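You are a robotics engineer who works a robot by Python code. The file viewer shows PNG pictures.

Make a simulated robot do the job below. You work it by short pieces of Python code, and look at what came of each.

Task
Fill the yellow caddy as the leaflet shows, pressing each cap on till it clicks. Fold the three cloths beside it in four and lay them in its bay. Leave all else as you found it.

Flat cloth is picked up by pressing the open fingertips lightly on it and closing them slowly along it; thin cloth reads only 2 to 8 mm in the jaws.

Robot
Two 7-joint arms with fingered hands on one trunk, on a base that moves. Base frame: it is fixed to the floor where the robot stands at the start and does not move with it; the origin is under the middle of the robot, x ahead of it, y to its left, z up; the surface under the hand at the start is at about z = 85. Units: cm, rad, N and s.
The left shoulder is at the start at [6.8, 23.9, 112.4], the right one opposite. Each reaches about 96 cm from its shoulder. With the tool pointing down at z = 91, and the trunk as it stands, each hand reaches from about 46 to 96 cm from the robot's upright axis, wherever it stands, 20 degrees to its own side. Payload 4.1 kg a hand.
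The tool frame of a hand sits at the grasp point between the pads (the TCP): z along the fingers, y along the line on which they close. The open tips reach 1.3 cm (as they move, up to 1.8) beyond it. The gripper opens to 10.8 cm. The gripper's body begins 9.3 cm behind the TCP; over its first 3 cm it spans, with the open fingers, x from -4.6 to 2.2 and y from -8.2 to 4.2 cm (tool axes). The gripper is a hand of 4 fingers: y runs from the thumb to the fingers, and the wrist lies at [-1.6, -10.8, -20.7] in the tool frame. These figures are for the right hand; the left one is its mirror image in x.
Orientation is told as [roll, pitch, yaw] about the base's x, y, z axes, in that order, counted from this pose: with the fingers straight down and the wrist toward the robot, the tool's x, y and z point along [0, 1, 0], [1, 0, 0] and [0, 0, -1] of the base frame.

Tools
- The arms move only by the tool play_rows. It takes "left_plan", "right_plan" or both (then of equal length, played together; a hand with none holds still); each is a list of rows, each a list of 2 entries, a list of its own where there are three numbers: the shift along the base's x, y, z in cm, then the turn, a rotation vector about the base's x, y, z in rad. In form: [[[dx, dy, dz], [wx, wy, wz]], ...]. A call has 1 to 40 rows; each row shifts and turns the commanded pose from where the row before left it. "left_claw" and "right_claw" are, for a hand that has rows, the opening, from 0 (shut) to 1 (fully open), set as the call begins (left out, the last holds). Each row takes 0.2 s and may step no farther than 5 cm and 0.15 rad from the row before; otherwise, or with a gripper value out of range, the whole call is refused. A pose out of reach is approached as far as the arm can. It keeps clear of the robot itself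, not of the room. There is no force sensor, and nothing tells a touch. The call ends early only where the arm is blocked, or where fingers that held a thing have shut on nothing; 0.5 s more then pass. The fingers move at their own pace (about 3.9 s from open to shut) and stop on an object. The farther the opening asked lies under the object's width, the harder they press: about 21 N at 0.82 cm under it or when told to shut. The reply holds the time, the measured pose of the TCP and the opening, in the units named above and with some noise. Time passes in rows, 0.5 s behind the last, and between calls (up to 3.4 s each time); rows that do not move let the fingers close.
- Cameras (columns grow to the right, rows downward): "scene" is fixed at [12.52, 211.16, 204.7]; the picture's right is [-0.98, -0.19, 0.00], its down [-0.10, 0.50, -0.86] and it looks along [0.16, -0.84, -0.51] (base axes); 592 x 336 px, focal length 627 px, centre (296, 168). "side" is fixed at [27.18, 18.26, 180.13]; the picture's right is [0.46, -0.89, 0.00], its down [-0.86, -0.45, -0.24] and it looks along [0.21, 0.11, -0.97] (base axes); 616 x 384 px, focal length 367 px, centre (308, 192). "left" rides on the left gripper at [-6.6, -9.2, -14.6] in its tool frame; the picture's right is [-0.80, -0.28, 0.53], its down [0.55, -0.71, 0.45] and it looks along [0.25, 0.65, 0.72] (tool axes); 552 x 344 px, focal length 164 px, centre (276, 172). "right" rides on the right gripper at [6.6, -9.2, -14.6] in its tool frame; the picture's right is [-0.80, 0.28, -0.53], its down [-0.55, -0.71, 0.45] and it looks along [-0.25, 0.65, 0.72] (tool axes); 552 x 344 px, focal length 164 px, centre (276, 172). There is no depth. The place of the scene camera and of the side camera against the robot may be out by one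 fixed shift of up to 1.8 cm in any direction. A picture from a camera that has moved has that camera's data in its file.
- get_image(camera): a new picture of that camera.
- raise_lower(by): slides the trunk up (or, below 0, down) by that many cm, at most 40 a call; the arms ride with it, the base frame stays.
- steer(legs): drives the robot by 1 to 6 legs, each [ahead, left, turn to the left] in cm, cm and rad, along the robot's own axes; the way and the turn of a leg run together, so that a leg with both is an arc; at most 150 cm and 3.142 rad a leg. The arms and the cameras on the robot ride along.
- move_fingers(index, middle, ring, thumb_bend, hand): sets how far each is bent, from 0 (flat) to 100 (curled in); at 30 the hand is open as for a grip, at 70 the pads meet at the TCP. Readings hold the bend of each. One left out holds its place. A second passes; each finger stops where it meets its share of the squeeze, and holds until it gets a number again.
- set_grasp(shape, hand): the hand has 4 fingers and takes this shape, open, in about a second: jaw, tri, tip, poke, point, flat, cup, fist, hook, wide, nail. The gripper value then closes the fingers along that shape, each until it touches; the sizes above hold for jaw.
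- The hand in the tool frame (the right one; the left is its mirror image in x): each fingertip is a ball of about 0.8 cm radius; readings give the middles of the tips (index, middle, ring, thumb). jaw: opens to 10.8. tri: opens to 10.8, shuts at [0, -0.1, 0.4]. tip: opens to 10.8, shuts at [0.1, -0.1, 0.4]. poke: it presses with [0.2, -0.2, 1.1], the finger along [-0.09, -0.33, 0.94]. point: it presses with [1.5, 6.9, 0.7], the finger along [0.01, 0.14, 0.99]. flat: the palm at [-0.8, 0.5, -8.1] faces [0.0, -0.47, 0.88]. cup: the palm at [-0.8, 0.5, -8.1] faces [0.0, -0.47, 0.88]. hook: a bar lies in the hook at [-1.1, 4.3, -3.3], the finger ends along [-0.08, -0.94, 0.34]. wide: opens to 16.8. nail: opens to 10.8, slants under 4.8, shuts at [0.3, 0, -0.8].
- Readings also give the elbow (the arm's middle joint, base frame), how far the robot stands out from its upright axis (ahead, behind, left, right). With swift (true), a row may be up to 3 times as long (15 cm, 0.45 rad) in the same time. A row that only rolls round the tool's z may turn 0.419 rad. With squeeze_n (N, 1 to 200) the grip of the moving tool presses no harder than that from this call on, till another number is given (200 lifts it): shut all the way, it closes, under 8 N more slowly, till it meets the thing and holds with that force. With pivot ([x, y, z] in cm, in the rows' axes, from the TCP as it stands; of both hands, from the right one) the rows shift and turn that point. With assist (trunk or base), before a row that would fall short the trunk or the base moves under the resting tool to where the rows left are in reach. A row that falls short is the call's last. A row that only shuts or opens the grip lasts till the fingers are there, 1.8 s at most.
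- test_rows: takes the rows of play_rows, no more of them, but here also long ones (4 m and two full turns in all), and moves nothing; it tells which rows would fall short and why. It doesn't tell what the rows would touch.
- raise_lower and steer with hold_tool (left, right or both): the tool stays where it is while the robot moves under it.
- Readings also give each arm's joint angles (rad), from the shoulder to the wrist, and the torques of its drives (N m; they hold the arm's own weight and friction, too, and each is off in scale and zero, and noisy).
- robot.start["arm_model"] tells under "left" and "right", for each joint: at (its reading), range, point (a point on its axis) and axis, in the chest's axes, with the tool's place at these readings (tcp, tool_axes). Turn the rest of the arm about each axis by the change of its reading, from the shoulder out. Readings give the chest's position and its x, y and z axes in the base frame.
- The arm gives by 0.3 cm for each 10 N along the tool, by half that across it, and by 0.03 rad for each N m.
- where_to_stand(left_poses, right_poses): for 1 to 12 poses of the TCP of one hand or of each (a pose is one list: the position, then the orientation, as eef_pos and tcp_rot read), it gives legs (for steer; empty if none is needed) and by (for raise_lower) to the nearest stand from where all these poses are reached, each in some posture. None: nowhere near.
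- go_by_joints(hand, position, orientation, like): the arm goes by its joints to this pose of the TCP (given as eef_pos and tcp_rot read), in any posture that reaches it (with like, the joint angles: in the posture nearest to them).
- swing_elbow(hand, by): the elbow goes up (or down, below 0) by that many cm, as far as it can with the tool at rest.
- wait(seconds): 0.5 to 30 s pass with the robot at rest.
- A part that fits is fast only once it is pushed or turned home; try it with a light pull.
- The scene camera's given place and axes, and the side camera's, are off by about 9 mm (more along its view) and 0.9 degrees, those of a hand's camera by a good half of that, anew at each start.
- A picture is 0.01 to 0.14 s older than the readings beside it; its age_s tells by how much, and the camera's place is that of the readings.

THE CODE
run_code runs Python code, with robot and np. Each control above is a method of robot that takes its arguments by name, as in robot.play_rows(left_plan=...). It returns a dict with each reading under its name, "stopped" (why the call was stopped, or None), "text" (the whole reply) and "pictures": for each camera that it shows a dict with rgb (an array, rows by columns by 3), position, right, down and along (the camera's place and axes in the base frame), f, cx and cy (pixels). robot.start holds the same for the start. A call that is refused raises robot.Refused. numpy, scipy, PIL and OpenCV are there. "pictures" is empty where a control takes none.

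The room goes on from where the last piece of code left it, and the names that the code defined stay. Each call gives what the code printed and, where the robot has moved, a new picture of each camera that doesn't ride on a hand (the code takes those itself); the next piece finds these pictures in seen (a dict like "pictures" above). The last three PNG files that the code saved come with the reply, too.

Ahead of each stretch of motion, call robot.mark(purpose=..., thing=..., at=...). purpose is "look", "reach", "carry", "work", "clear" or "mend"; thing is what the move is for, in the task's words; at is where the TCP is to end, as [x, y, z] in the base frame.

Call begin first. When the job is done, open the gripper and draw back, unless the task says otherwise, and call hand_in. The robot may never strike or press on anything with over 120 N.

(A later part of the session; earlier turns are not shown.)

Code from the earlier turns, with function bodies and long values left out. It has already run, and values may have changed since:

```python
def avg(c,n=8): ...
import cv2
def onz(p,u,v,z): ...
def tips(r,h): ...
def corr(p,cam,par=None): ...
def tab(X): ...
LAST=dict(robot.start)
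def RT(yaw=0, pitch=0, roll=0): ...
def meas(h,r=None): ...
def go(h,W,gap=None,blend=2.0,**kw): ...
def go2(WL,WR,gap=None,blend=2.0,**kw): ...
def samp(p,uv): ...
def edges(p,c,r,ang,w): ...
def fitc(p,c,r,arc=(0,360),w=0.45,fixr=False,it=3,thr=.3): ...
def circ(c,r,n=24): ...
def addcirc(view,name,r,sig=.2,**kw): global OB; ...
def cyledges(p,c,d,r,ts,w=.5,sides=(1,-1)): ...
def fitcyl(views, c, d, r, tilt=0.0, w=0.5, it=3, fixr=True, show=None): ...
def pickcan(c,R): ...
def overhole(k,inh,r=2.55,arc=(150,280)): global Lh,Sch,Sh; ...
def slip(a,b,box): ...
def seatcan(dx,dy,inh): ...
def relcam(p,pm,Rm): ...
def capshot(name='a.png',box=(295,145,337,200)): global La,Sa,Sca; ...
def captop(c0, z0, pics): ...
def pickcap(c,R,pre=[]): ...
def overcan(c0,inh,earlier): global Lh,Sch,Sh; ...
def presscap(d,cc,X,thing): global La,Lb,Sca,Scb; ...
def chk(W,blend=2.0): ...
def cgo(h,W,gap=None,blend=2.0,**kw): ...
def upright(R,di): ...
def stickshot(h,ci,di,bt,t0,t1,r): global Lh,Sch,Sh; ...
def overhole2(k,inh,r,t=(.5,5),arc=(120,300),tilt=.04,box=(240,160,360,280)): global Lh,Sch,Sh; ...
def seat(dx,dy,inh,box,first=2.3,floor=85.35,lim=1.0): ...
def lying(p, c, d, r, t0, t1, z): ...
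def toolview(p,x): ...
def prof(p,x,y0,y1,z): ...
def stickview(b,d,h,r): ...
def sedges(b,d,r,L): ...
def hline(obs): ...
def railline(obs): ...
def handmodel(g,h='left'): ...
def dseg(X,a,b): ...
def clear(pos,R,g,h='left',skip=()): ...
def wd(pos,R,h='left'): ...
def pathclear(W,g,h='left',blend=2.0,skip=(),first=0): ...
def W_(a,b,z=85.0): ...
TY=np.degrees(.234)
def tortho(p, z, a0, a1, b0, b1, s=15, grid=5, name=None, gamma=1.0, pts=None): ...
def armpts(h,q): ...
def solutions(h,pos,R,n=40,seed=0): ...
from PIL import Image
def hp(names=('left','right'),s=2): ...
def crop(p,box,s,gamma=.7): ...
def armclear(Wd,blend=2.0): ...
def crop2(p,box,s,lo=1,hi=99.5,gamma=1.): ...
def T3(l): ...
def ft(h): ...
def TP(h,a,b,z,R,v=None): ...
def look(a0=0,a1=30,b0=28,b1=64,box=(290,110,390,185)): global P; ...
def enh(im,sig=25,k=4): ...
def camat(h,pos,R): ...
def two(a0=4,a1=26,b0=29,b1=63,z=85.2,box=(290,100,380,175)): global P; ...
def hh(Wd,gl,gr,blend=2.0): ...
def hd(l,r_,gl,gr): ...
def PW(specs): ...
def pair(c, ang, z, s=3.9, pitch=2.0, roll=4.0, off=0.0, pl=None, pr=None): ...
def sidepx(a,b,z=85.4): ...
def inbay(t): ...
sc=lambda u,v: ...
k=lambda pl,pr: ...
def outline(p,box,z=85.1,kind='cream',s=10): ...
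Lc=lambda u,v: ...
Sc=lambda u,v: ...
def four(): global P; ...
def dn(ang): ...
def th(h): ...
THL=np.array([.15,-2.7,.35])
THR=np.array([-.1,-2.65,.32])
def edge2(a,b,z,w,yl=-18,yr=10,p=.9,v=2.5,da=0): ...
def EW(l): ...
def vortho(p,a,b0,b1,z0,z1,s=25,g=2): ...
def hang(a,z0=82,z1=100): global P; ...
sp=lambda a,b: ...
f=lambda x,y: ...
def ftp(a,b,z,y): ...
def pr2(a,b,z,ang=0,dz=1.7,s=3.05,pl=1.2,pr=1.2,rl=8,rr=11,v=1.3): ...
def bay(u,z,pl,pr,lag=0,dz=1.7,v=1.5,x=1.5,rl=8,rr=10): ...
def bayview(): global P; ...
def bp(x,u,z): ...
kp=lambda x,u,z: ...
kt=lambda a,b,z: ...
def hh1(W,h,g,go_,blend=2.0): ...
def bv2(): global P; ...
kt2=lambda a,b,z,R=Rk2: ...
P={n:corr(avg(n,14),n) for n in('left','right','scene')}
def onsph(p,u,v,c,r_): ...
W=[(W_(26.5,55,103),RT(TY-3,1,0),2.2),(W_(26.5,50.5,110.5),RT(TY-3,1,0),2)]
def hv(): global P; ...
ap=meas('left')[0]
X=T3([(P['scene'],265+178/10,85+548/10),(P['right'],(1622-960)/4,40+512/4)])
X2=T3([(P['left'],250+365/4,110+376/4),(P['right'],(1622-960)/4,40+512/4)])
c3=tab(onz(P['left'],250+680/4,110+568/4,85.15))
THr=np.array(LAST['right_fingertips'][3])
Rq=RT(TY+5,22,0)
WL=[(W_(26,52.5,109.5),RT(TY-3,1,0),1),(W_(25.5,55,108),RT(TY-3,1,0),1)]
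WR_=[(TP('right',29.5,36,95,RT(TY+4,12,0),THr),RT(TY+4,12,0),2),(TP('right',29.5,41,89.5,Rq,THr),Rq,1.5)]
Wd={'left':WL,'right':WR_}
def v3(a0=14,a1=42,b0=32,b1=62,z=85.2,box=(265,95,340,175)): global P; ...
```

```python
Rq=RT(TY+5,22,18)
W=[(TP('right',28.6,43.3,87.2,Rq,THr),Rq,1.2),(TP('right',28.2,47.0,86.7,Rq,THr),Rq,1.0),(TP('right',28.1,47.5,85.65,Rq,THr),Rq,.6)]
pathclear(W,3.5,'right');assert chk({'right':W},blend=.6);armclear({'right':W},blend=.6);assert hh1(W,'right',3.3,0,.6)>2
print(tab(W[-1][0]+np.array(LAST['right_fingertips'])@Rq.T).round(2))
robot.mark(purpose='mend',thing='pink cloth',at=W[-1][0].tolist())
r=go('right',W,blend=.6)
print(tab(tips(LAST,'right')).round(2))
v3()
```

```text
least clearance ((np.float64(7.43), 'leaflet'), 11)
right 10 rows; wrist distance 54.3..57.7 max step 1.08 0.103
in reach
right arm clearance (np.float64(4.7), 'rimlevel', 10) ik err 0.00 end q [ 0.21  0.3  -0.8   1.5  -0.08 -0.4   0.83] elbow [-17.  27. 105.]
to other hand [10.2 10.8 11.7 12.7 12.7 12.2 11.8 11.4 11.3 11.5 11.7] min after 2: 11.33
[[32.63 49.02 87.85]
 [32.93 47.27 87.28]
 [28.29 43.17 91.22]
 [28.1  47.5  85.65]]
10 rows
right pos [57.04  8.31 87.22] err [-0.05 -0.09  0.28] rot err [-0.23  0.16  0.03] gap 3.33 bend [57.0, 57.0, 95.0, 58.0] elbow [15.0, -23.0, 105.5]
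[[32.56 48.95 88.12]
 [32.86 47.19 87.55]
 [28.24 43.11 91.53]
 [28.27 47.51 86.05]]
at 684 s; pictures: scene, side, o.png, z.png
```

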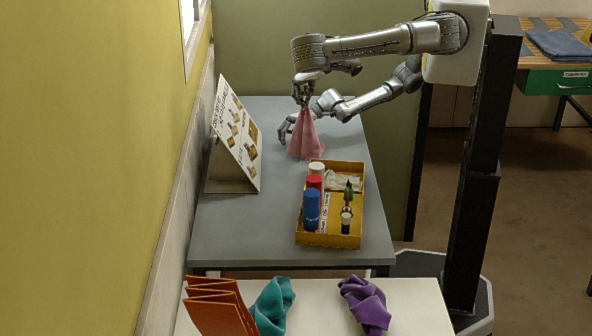

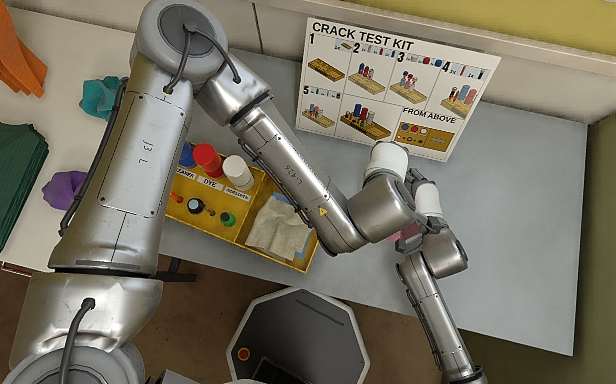

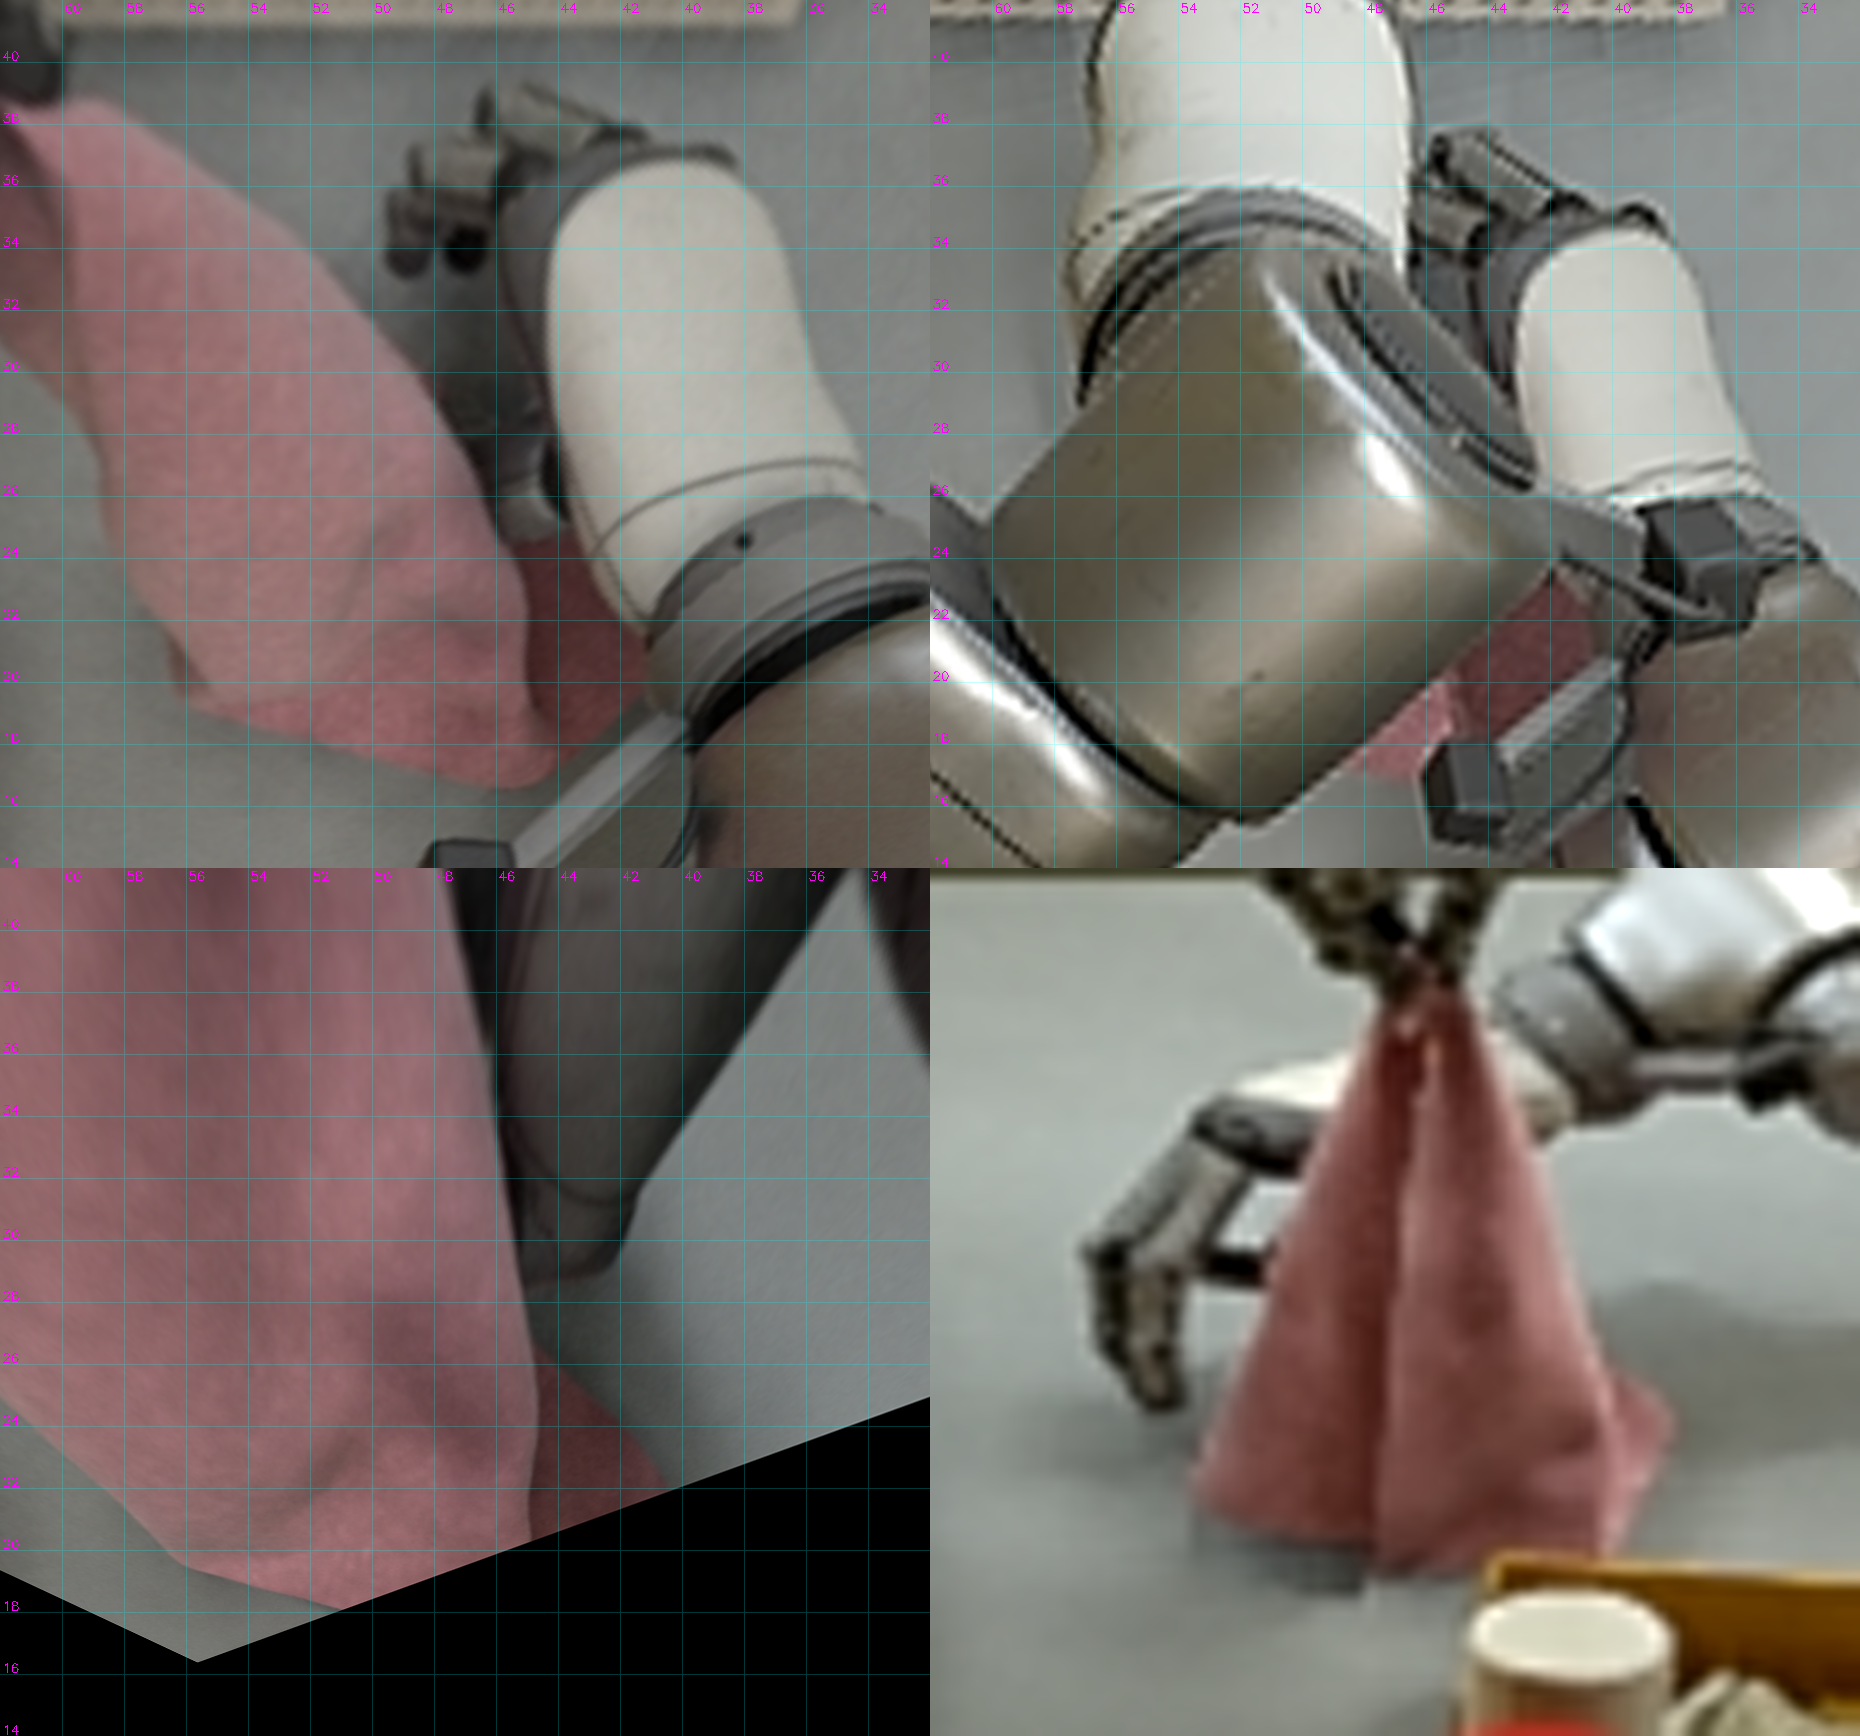

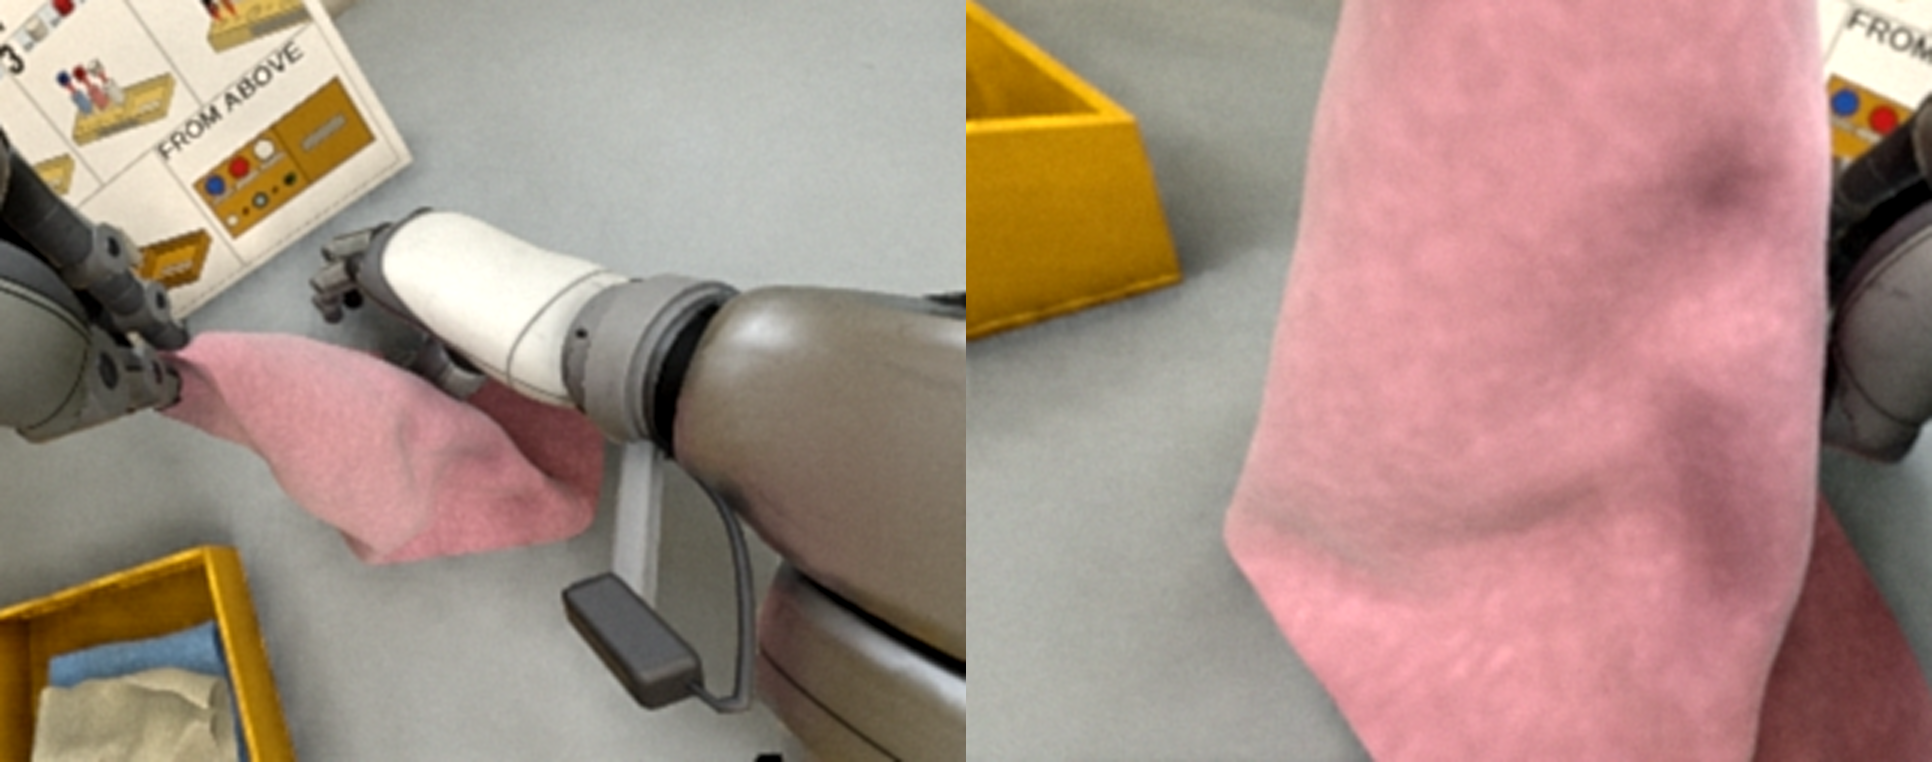

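```python
Rq2=RT(TY+0,22,8)
WL=[(W_(27.5,54.5,107.3),RT(TY-3,1,0),1)]
WR_=[(TP('right',29.8,39.5,85.65,Rq2,THr),Rq2,1.1)]
Wd={'left':WL,'right':WR_}
assert chk(Wd);armclear(Wd);hh(Wd,0,3.5)
r=go2(WL,WR_)
print(tab(tips(LAST,'right')).round(2))
v3()
```

```text
left 10 rows; wrist distance 42.2..44.2 max step 0.27 0.000
right 10 rows; wrist distance 57.5..57.8 max step 1.04 0.028
in reach
left arm clearance (np.float64(29.4), 'hDev', 9) ik err 0.00 end q [ 1.37  0.68 -1.79  2.18  0.58 -1.51  2.19] elbow [ 25.  88. 139.]
right arm clearance (np.float64(4.7), 'rimlevel', 0) ik err 0.00 end q [ 0.19  0.27 -0.67  1.47 -0.23 -0.5   0.8 ] elbow [-18.  28. 105.]
hand to hand (11.5, 0)
10 rows
left pos [ 52.71  14.5  107.46] err [-0.06  0.26  0.16] rot err [-0.12  0.    0.02] gap 0.0 bend [70.0, 71.0, 100.0, 70.0] elbow [42.6, 46.4, 138.9]
right pos [60.64  1.01 87.33] err [-0.02  0.13  0.42] rot err [-0.08 -0.02  0.25] gap 3.66 bend [57.0, 57.0, 95.0, 56.0] elbow [14.5, -22.9, 105.3]
[[34.52 40.8  88.08]
 [34.56 38.95 87.81]
 [29.38 36.27 92.27]
 [29.8  39.65 86.06]]
at 687 s; pictures: scene, side, o.png, z.png
```

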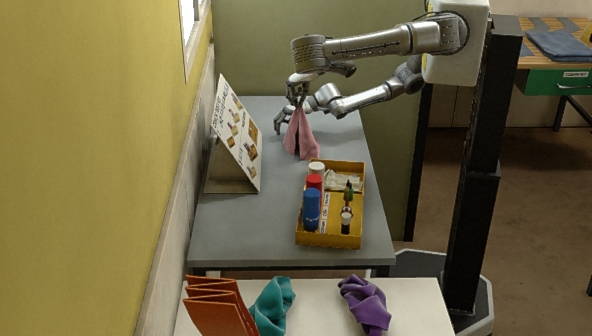

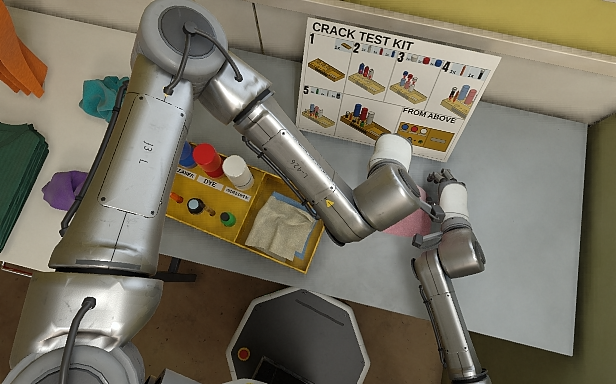

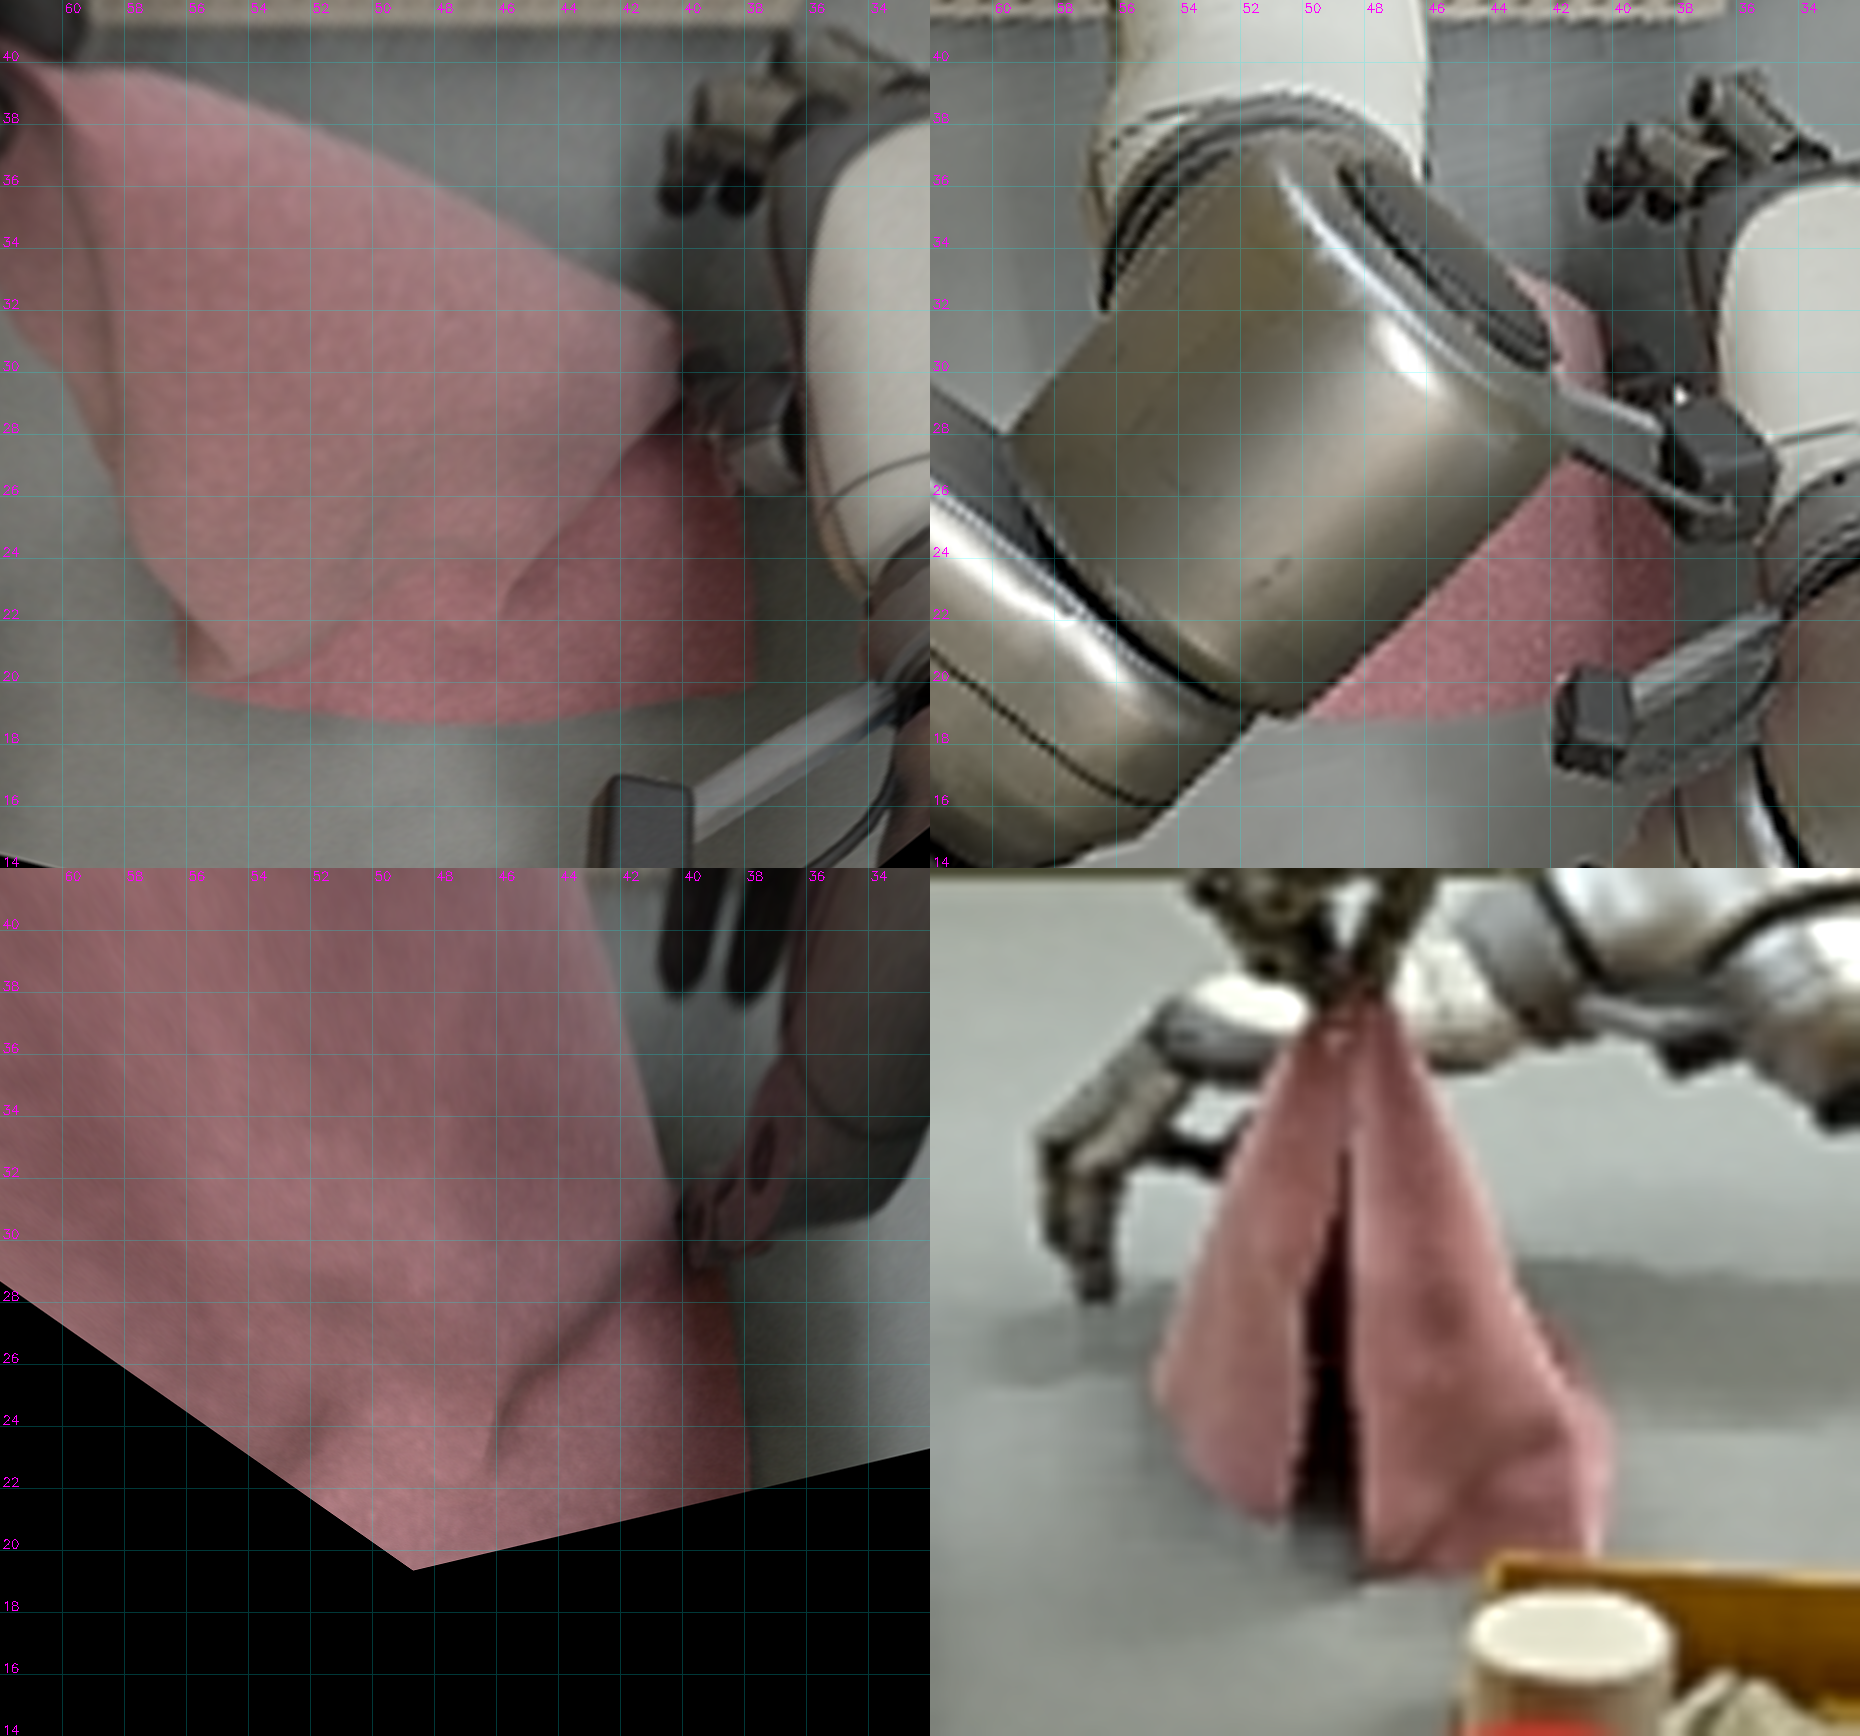

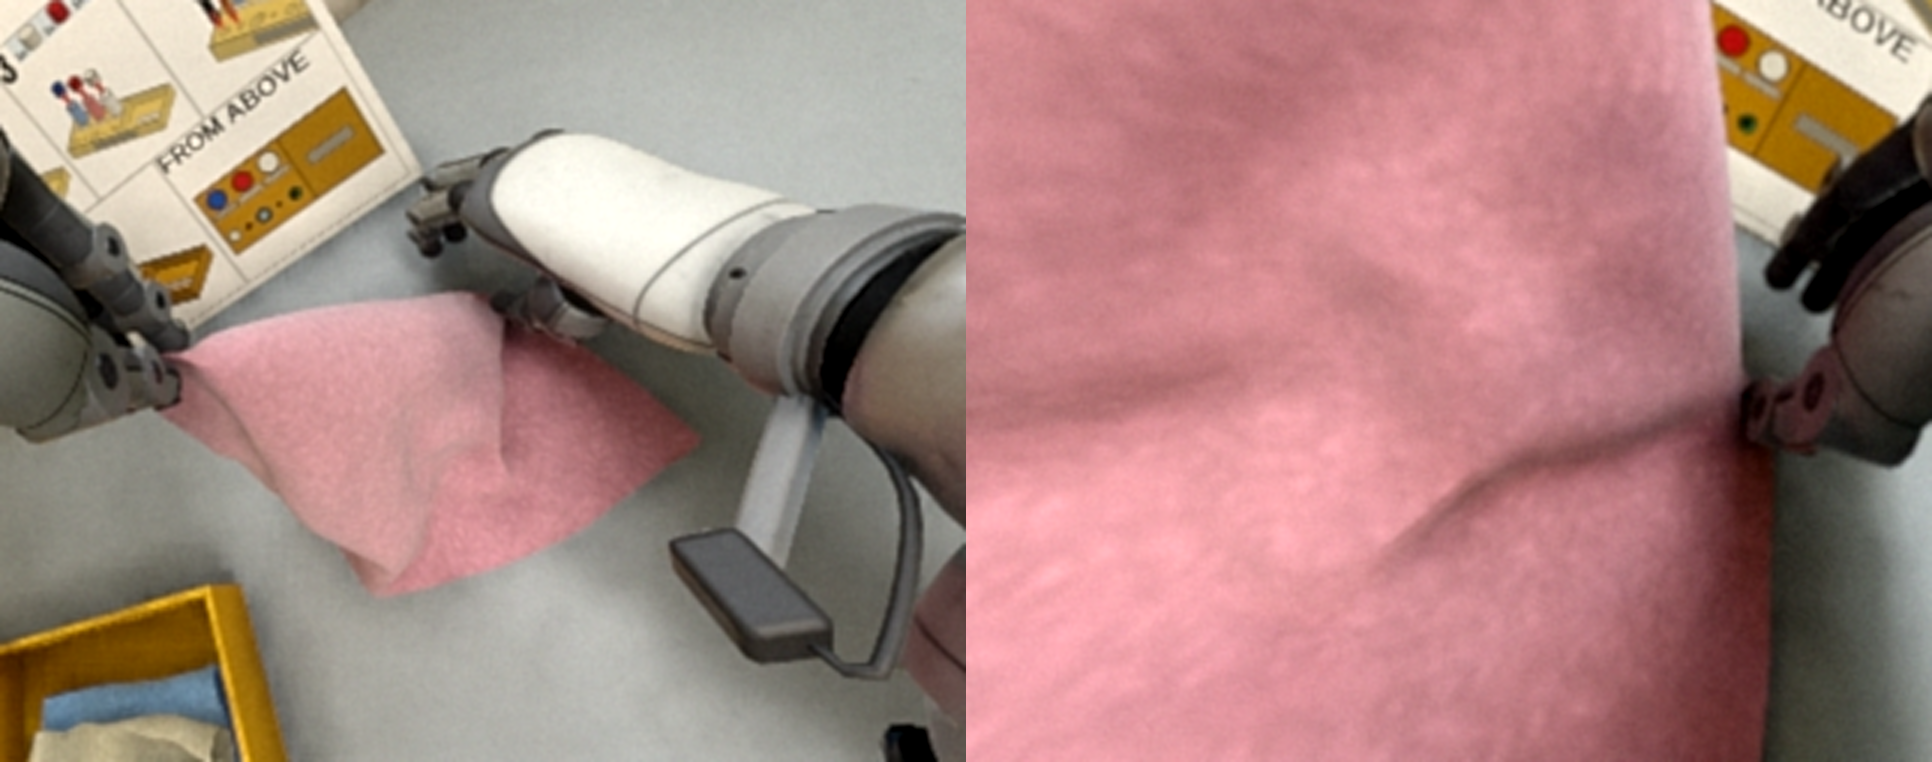

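```python
Rl=RT(TY-3,1,0);Rq3=RT(TY-3,22,4)
WL=[(W_(22.5,54,105.7),Rl,1.4),(W_(17,53.5,101.8),Rl,1.5),(W_(12.5,54,97),Rl,1.5),(W_(10.3,54.7,93),Rl,1.3)]
WR_=[(TP('right',29.4,39.2,85.65,Rq2,THr),Rq2,1),(TP('right',28.3,37.8,85.65,Rq2,THr),Rq2,1),(TP('right',27,36,85.65,Rq3,THr),Rq3,1),(TP('right',26,34.8,85.65,Rq3,THr),Rq3,1)]
Wd={'left':WL,'right':WR_}
pathclear(WL,0,'left');assert chk(Wd);armclear(Wd);hh(Wd,0,3.5)
```

```text
least clearance ((np.float64(8.84), 'rim'), 19)
left 19 rows; wrist distance 40.6..44.2 max step 1.43 0.000
right 19 rows; wrist distance 54.8..57.5 max step 0.50 0.022
in reach
left arm clearance (np.float64(15.5), 'hDev', 19) ik err 0.00 end q [ 1.08  0.36 -2.06  2.17  0.28 -1.78  2.51] elbow [ 21.  81. 124.]
right arm clearance (np.float64(5.6), 'rimlevel', 0) ik err 0.00 end q [ 0.08  0.32 -0.61  1.57 -0.32 -0.54  0.82] elbow [-22.  27. 105.]
hand to hand (7.2, 11)
at 687 s; pictures: scene, side
```

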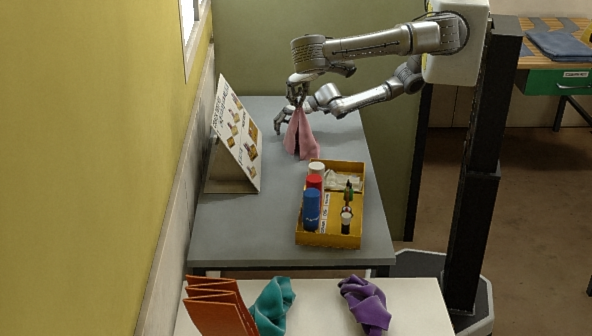

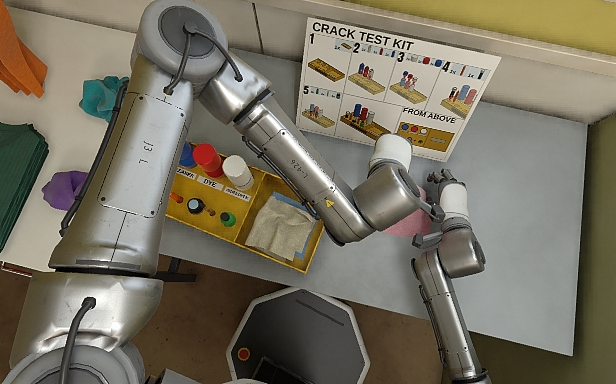

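```python
robot.mark(purpose='work',thing='pink cloth',at=WL[-1][0].tolist())
r=go2(WL[:2],WR_[:2])
v3(8,38,30,62)
```

```text
11 rows
left pos [ 42.76  11.04 101.94] err [-0.03  0.21  0.14] rot err [-0.12  0.    0.02] gap 0.0 bend [70.0, 71.0, 100.0, 70.0] elbow [42.7, 41.3, 132.0]
right pos [59.64 -0.99 87.34] err [0.05 0.13 0.43] rot err [-0.08 -0.02  0.25] gap 3.55 bend [57.0, 57.0, 95.0, 57.0] elbow [13.4, -24.7, 105.5]
at 690 s; pictures: scene, side, o.png, z.png
```

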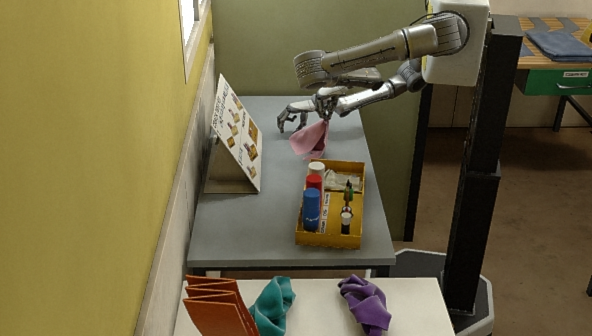

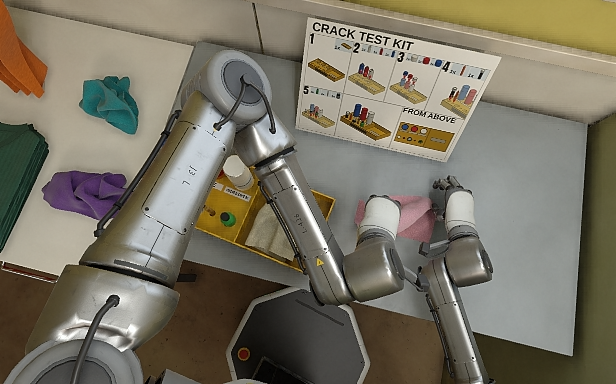

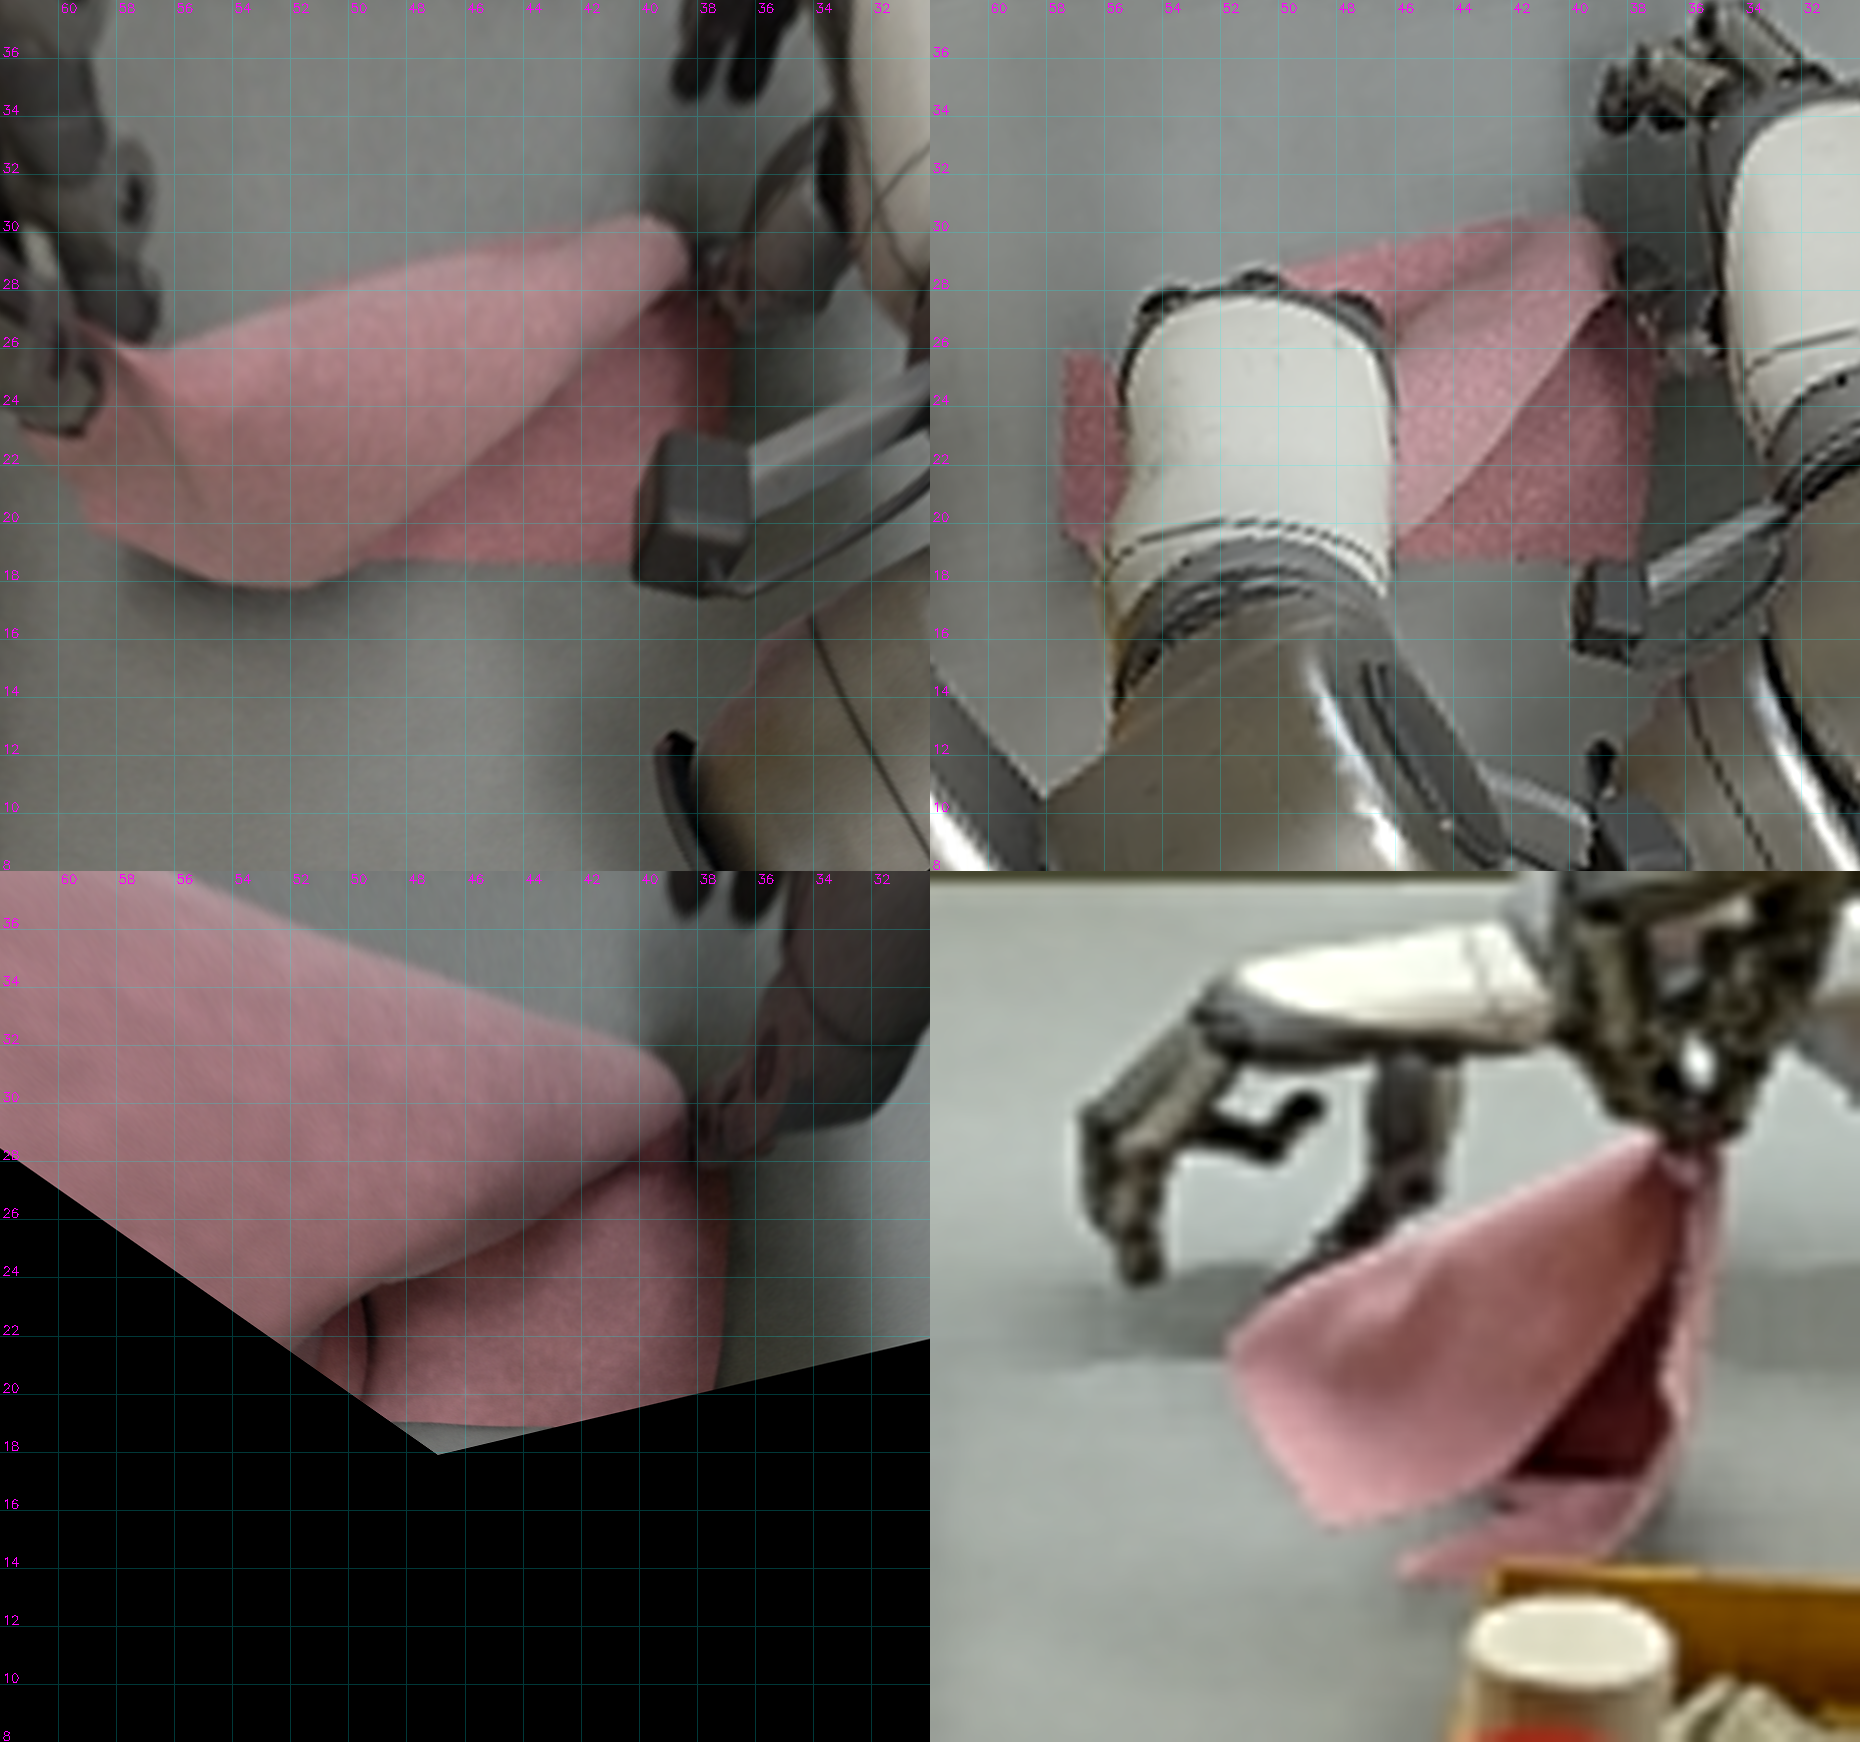

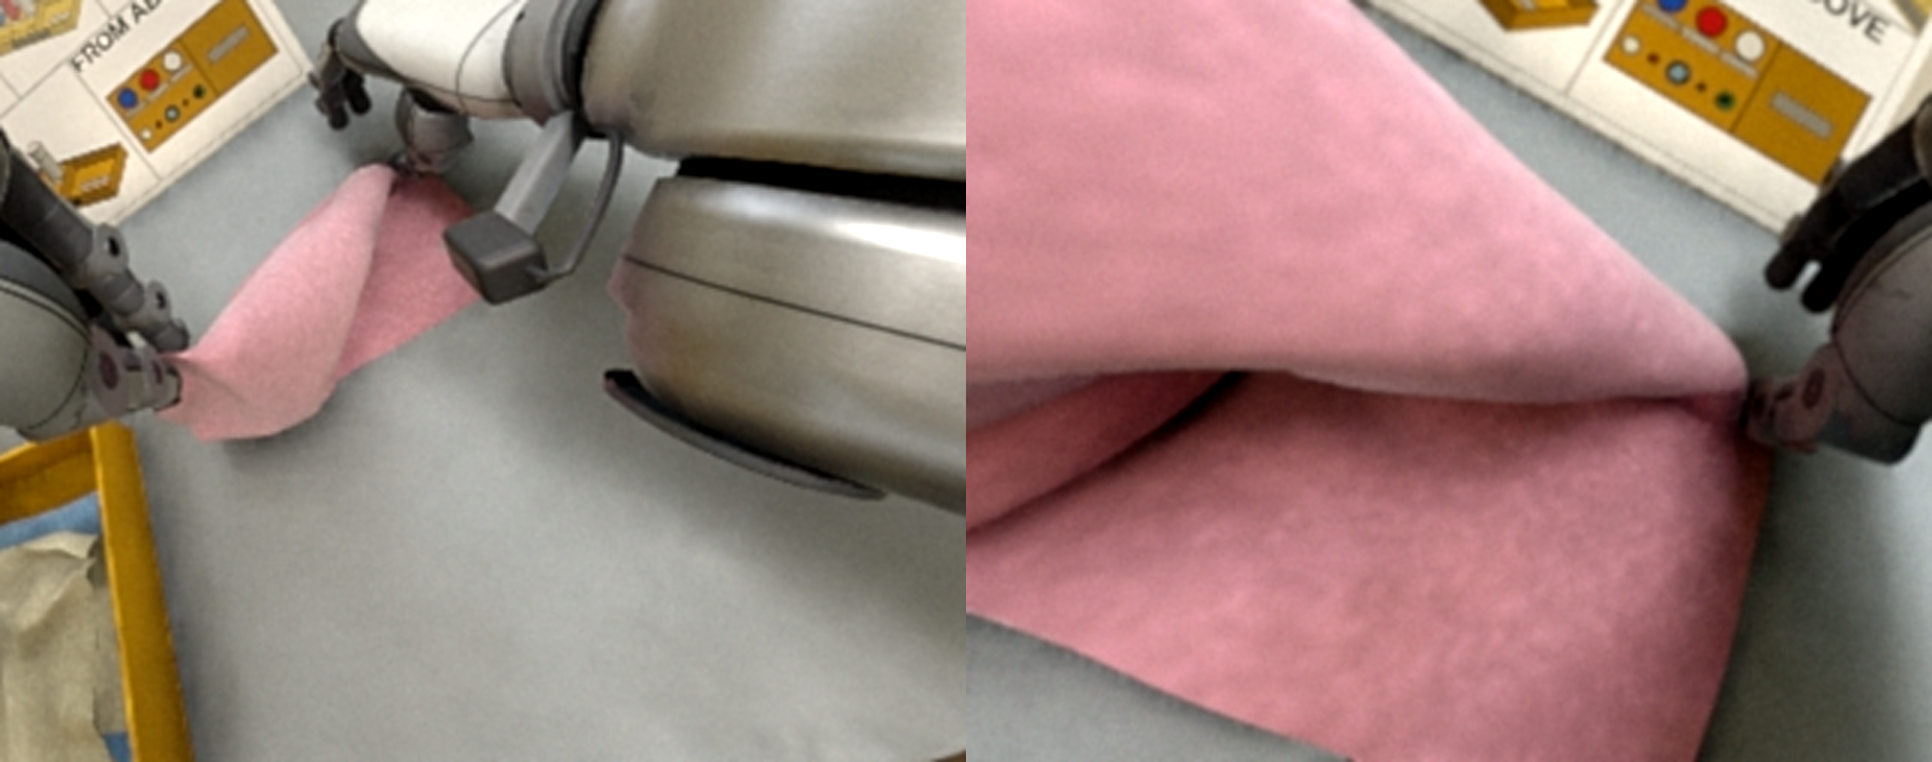

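```python
r=go2(WL[2:],WR_[2:])
v3(6,36,30,62)
```

```text
10 rows
left pos [35.9  10.63 93.09] err [-0.1   0.18  0.09] rot err [-0.12  0.    0.02] gap 0.0 bend [70.0, 71.0, 100.0, 70.0] elbow [39.9, 38.6, 124.1]
right pos [58.13 -4.5  87.29] err [0.04 0.16 0.39] rot err [0.15 0.14 0.38] gap 3.81 bend [57.0, 57.0, 95.0, 55.0] elbow [10.6, -24.8, 104.9]
at 692 s; pictures: scene, side, o.png, z.png
```

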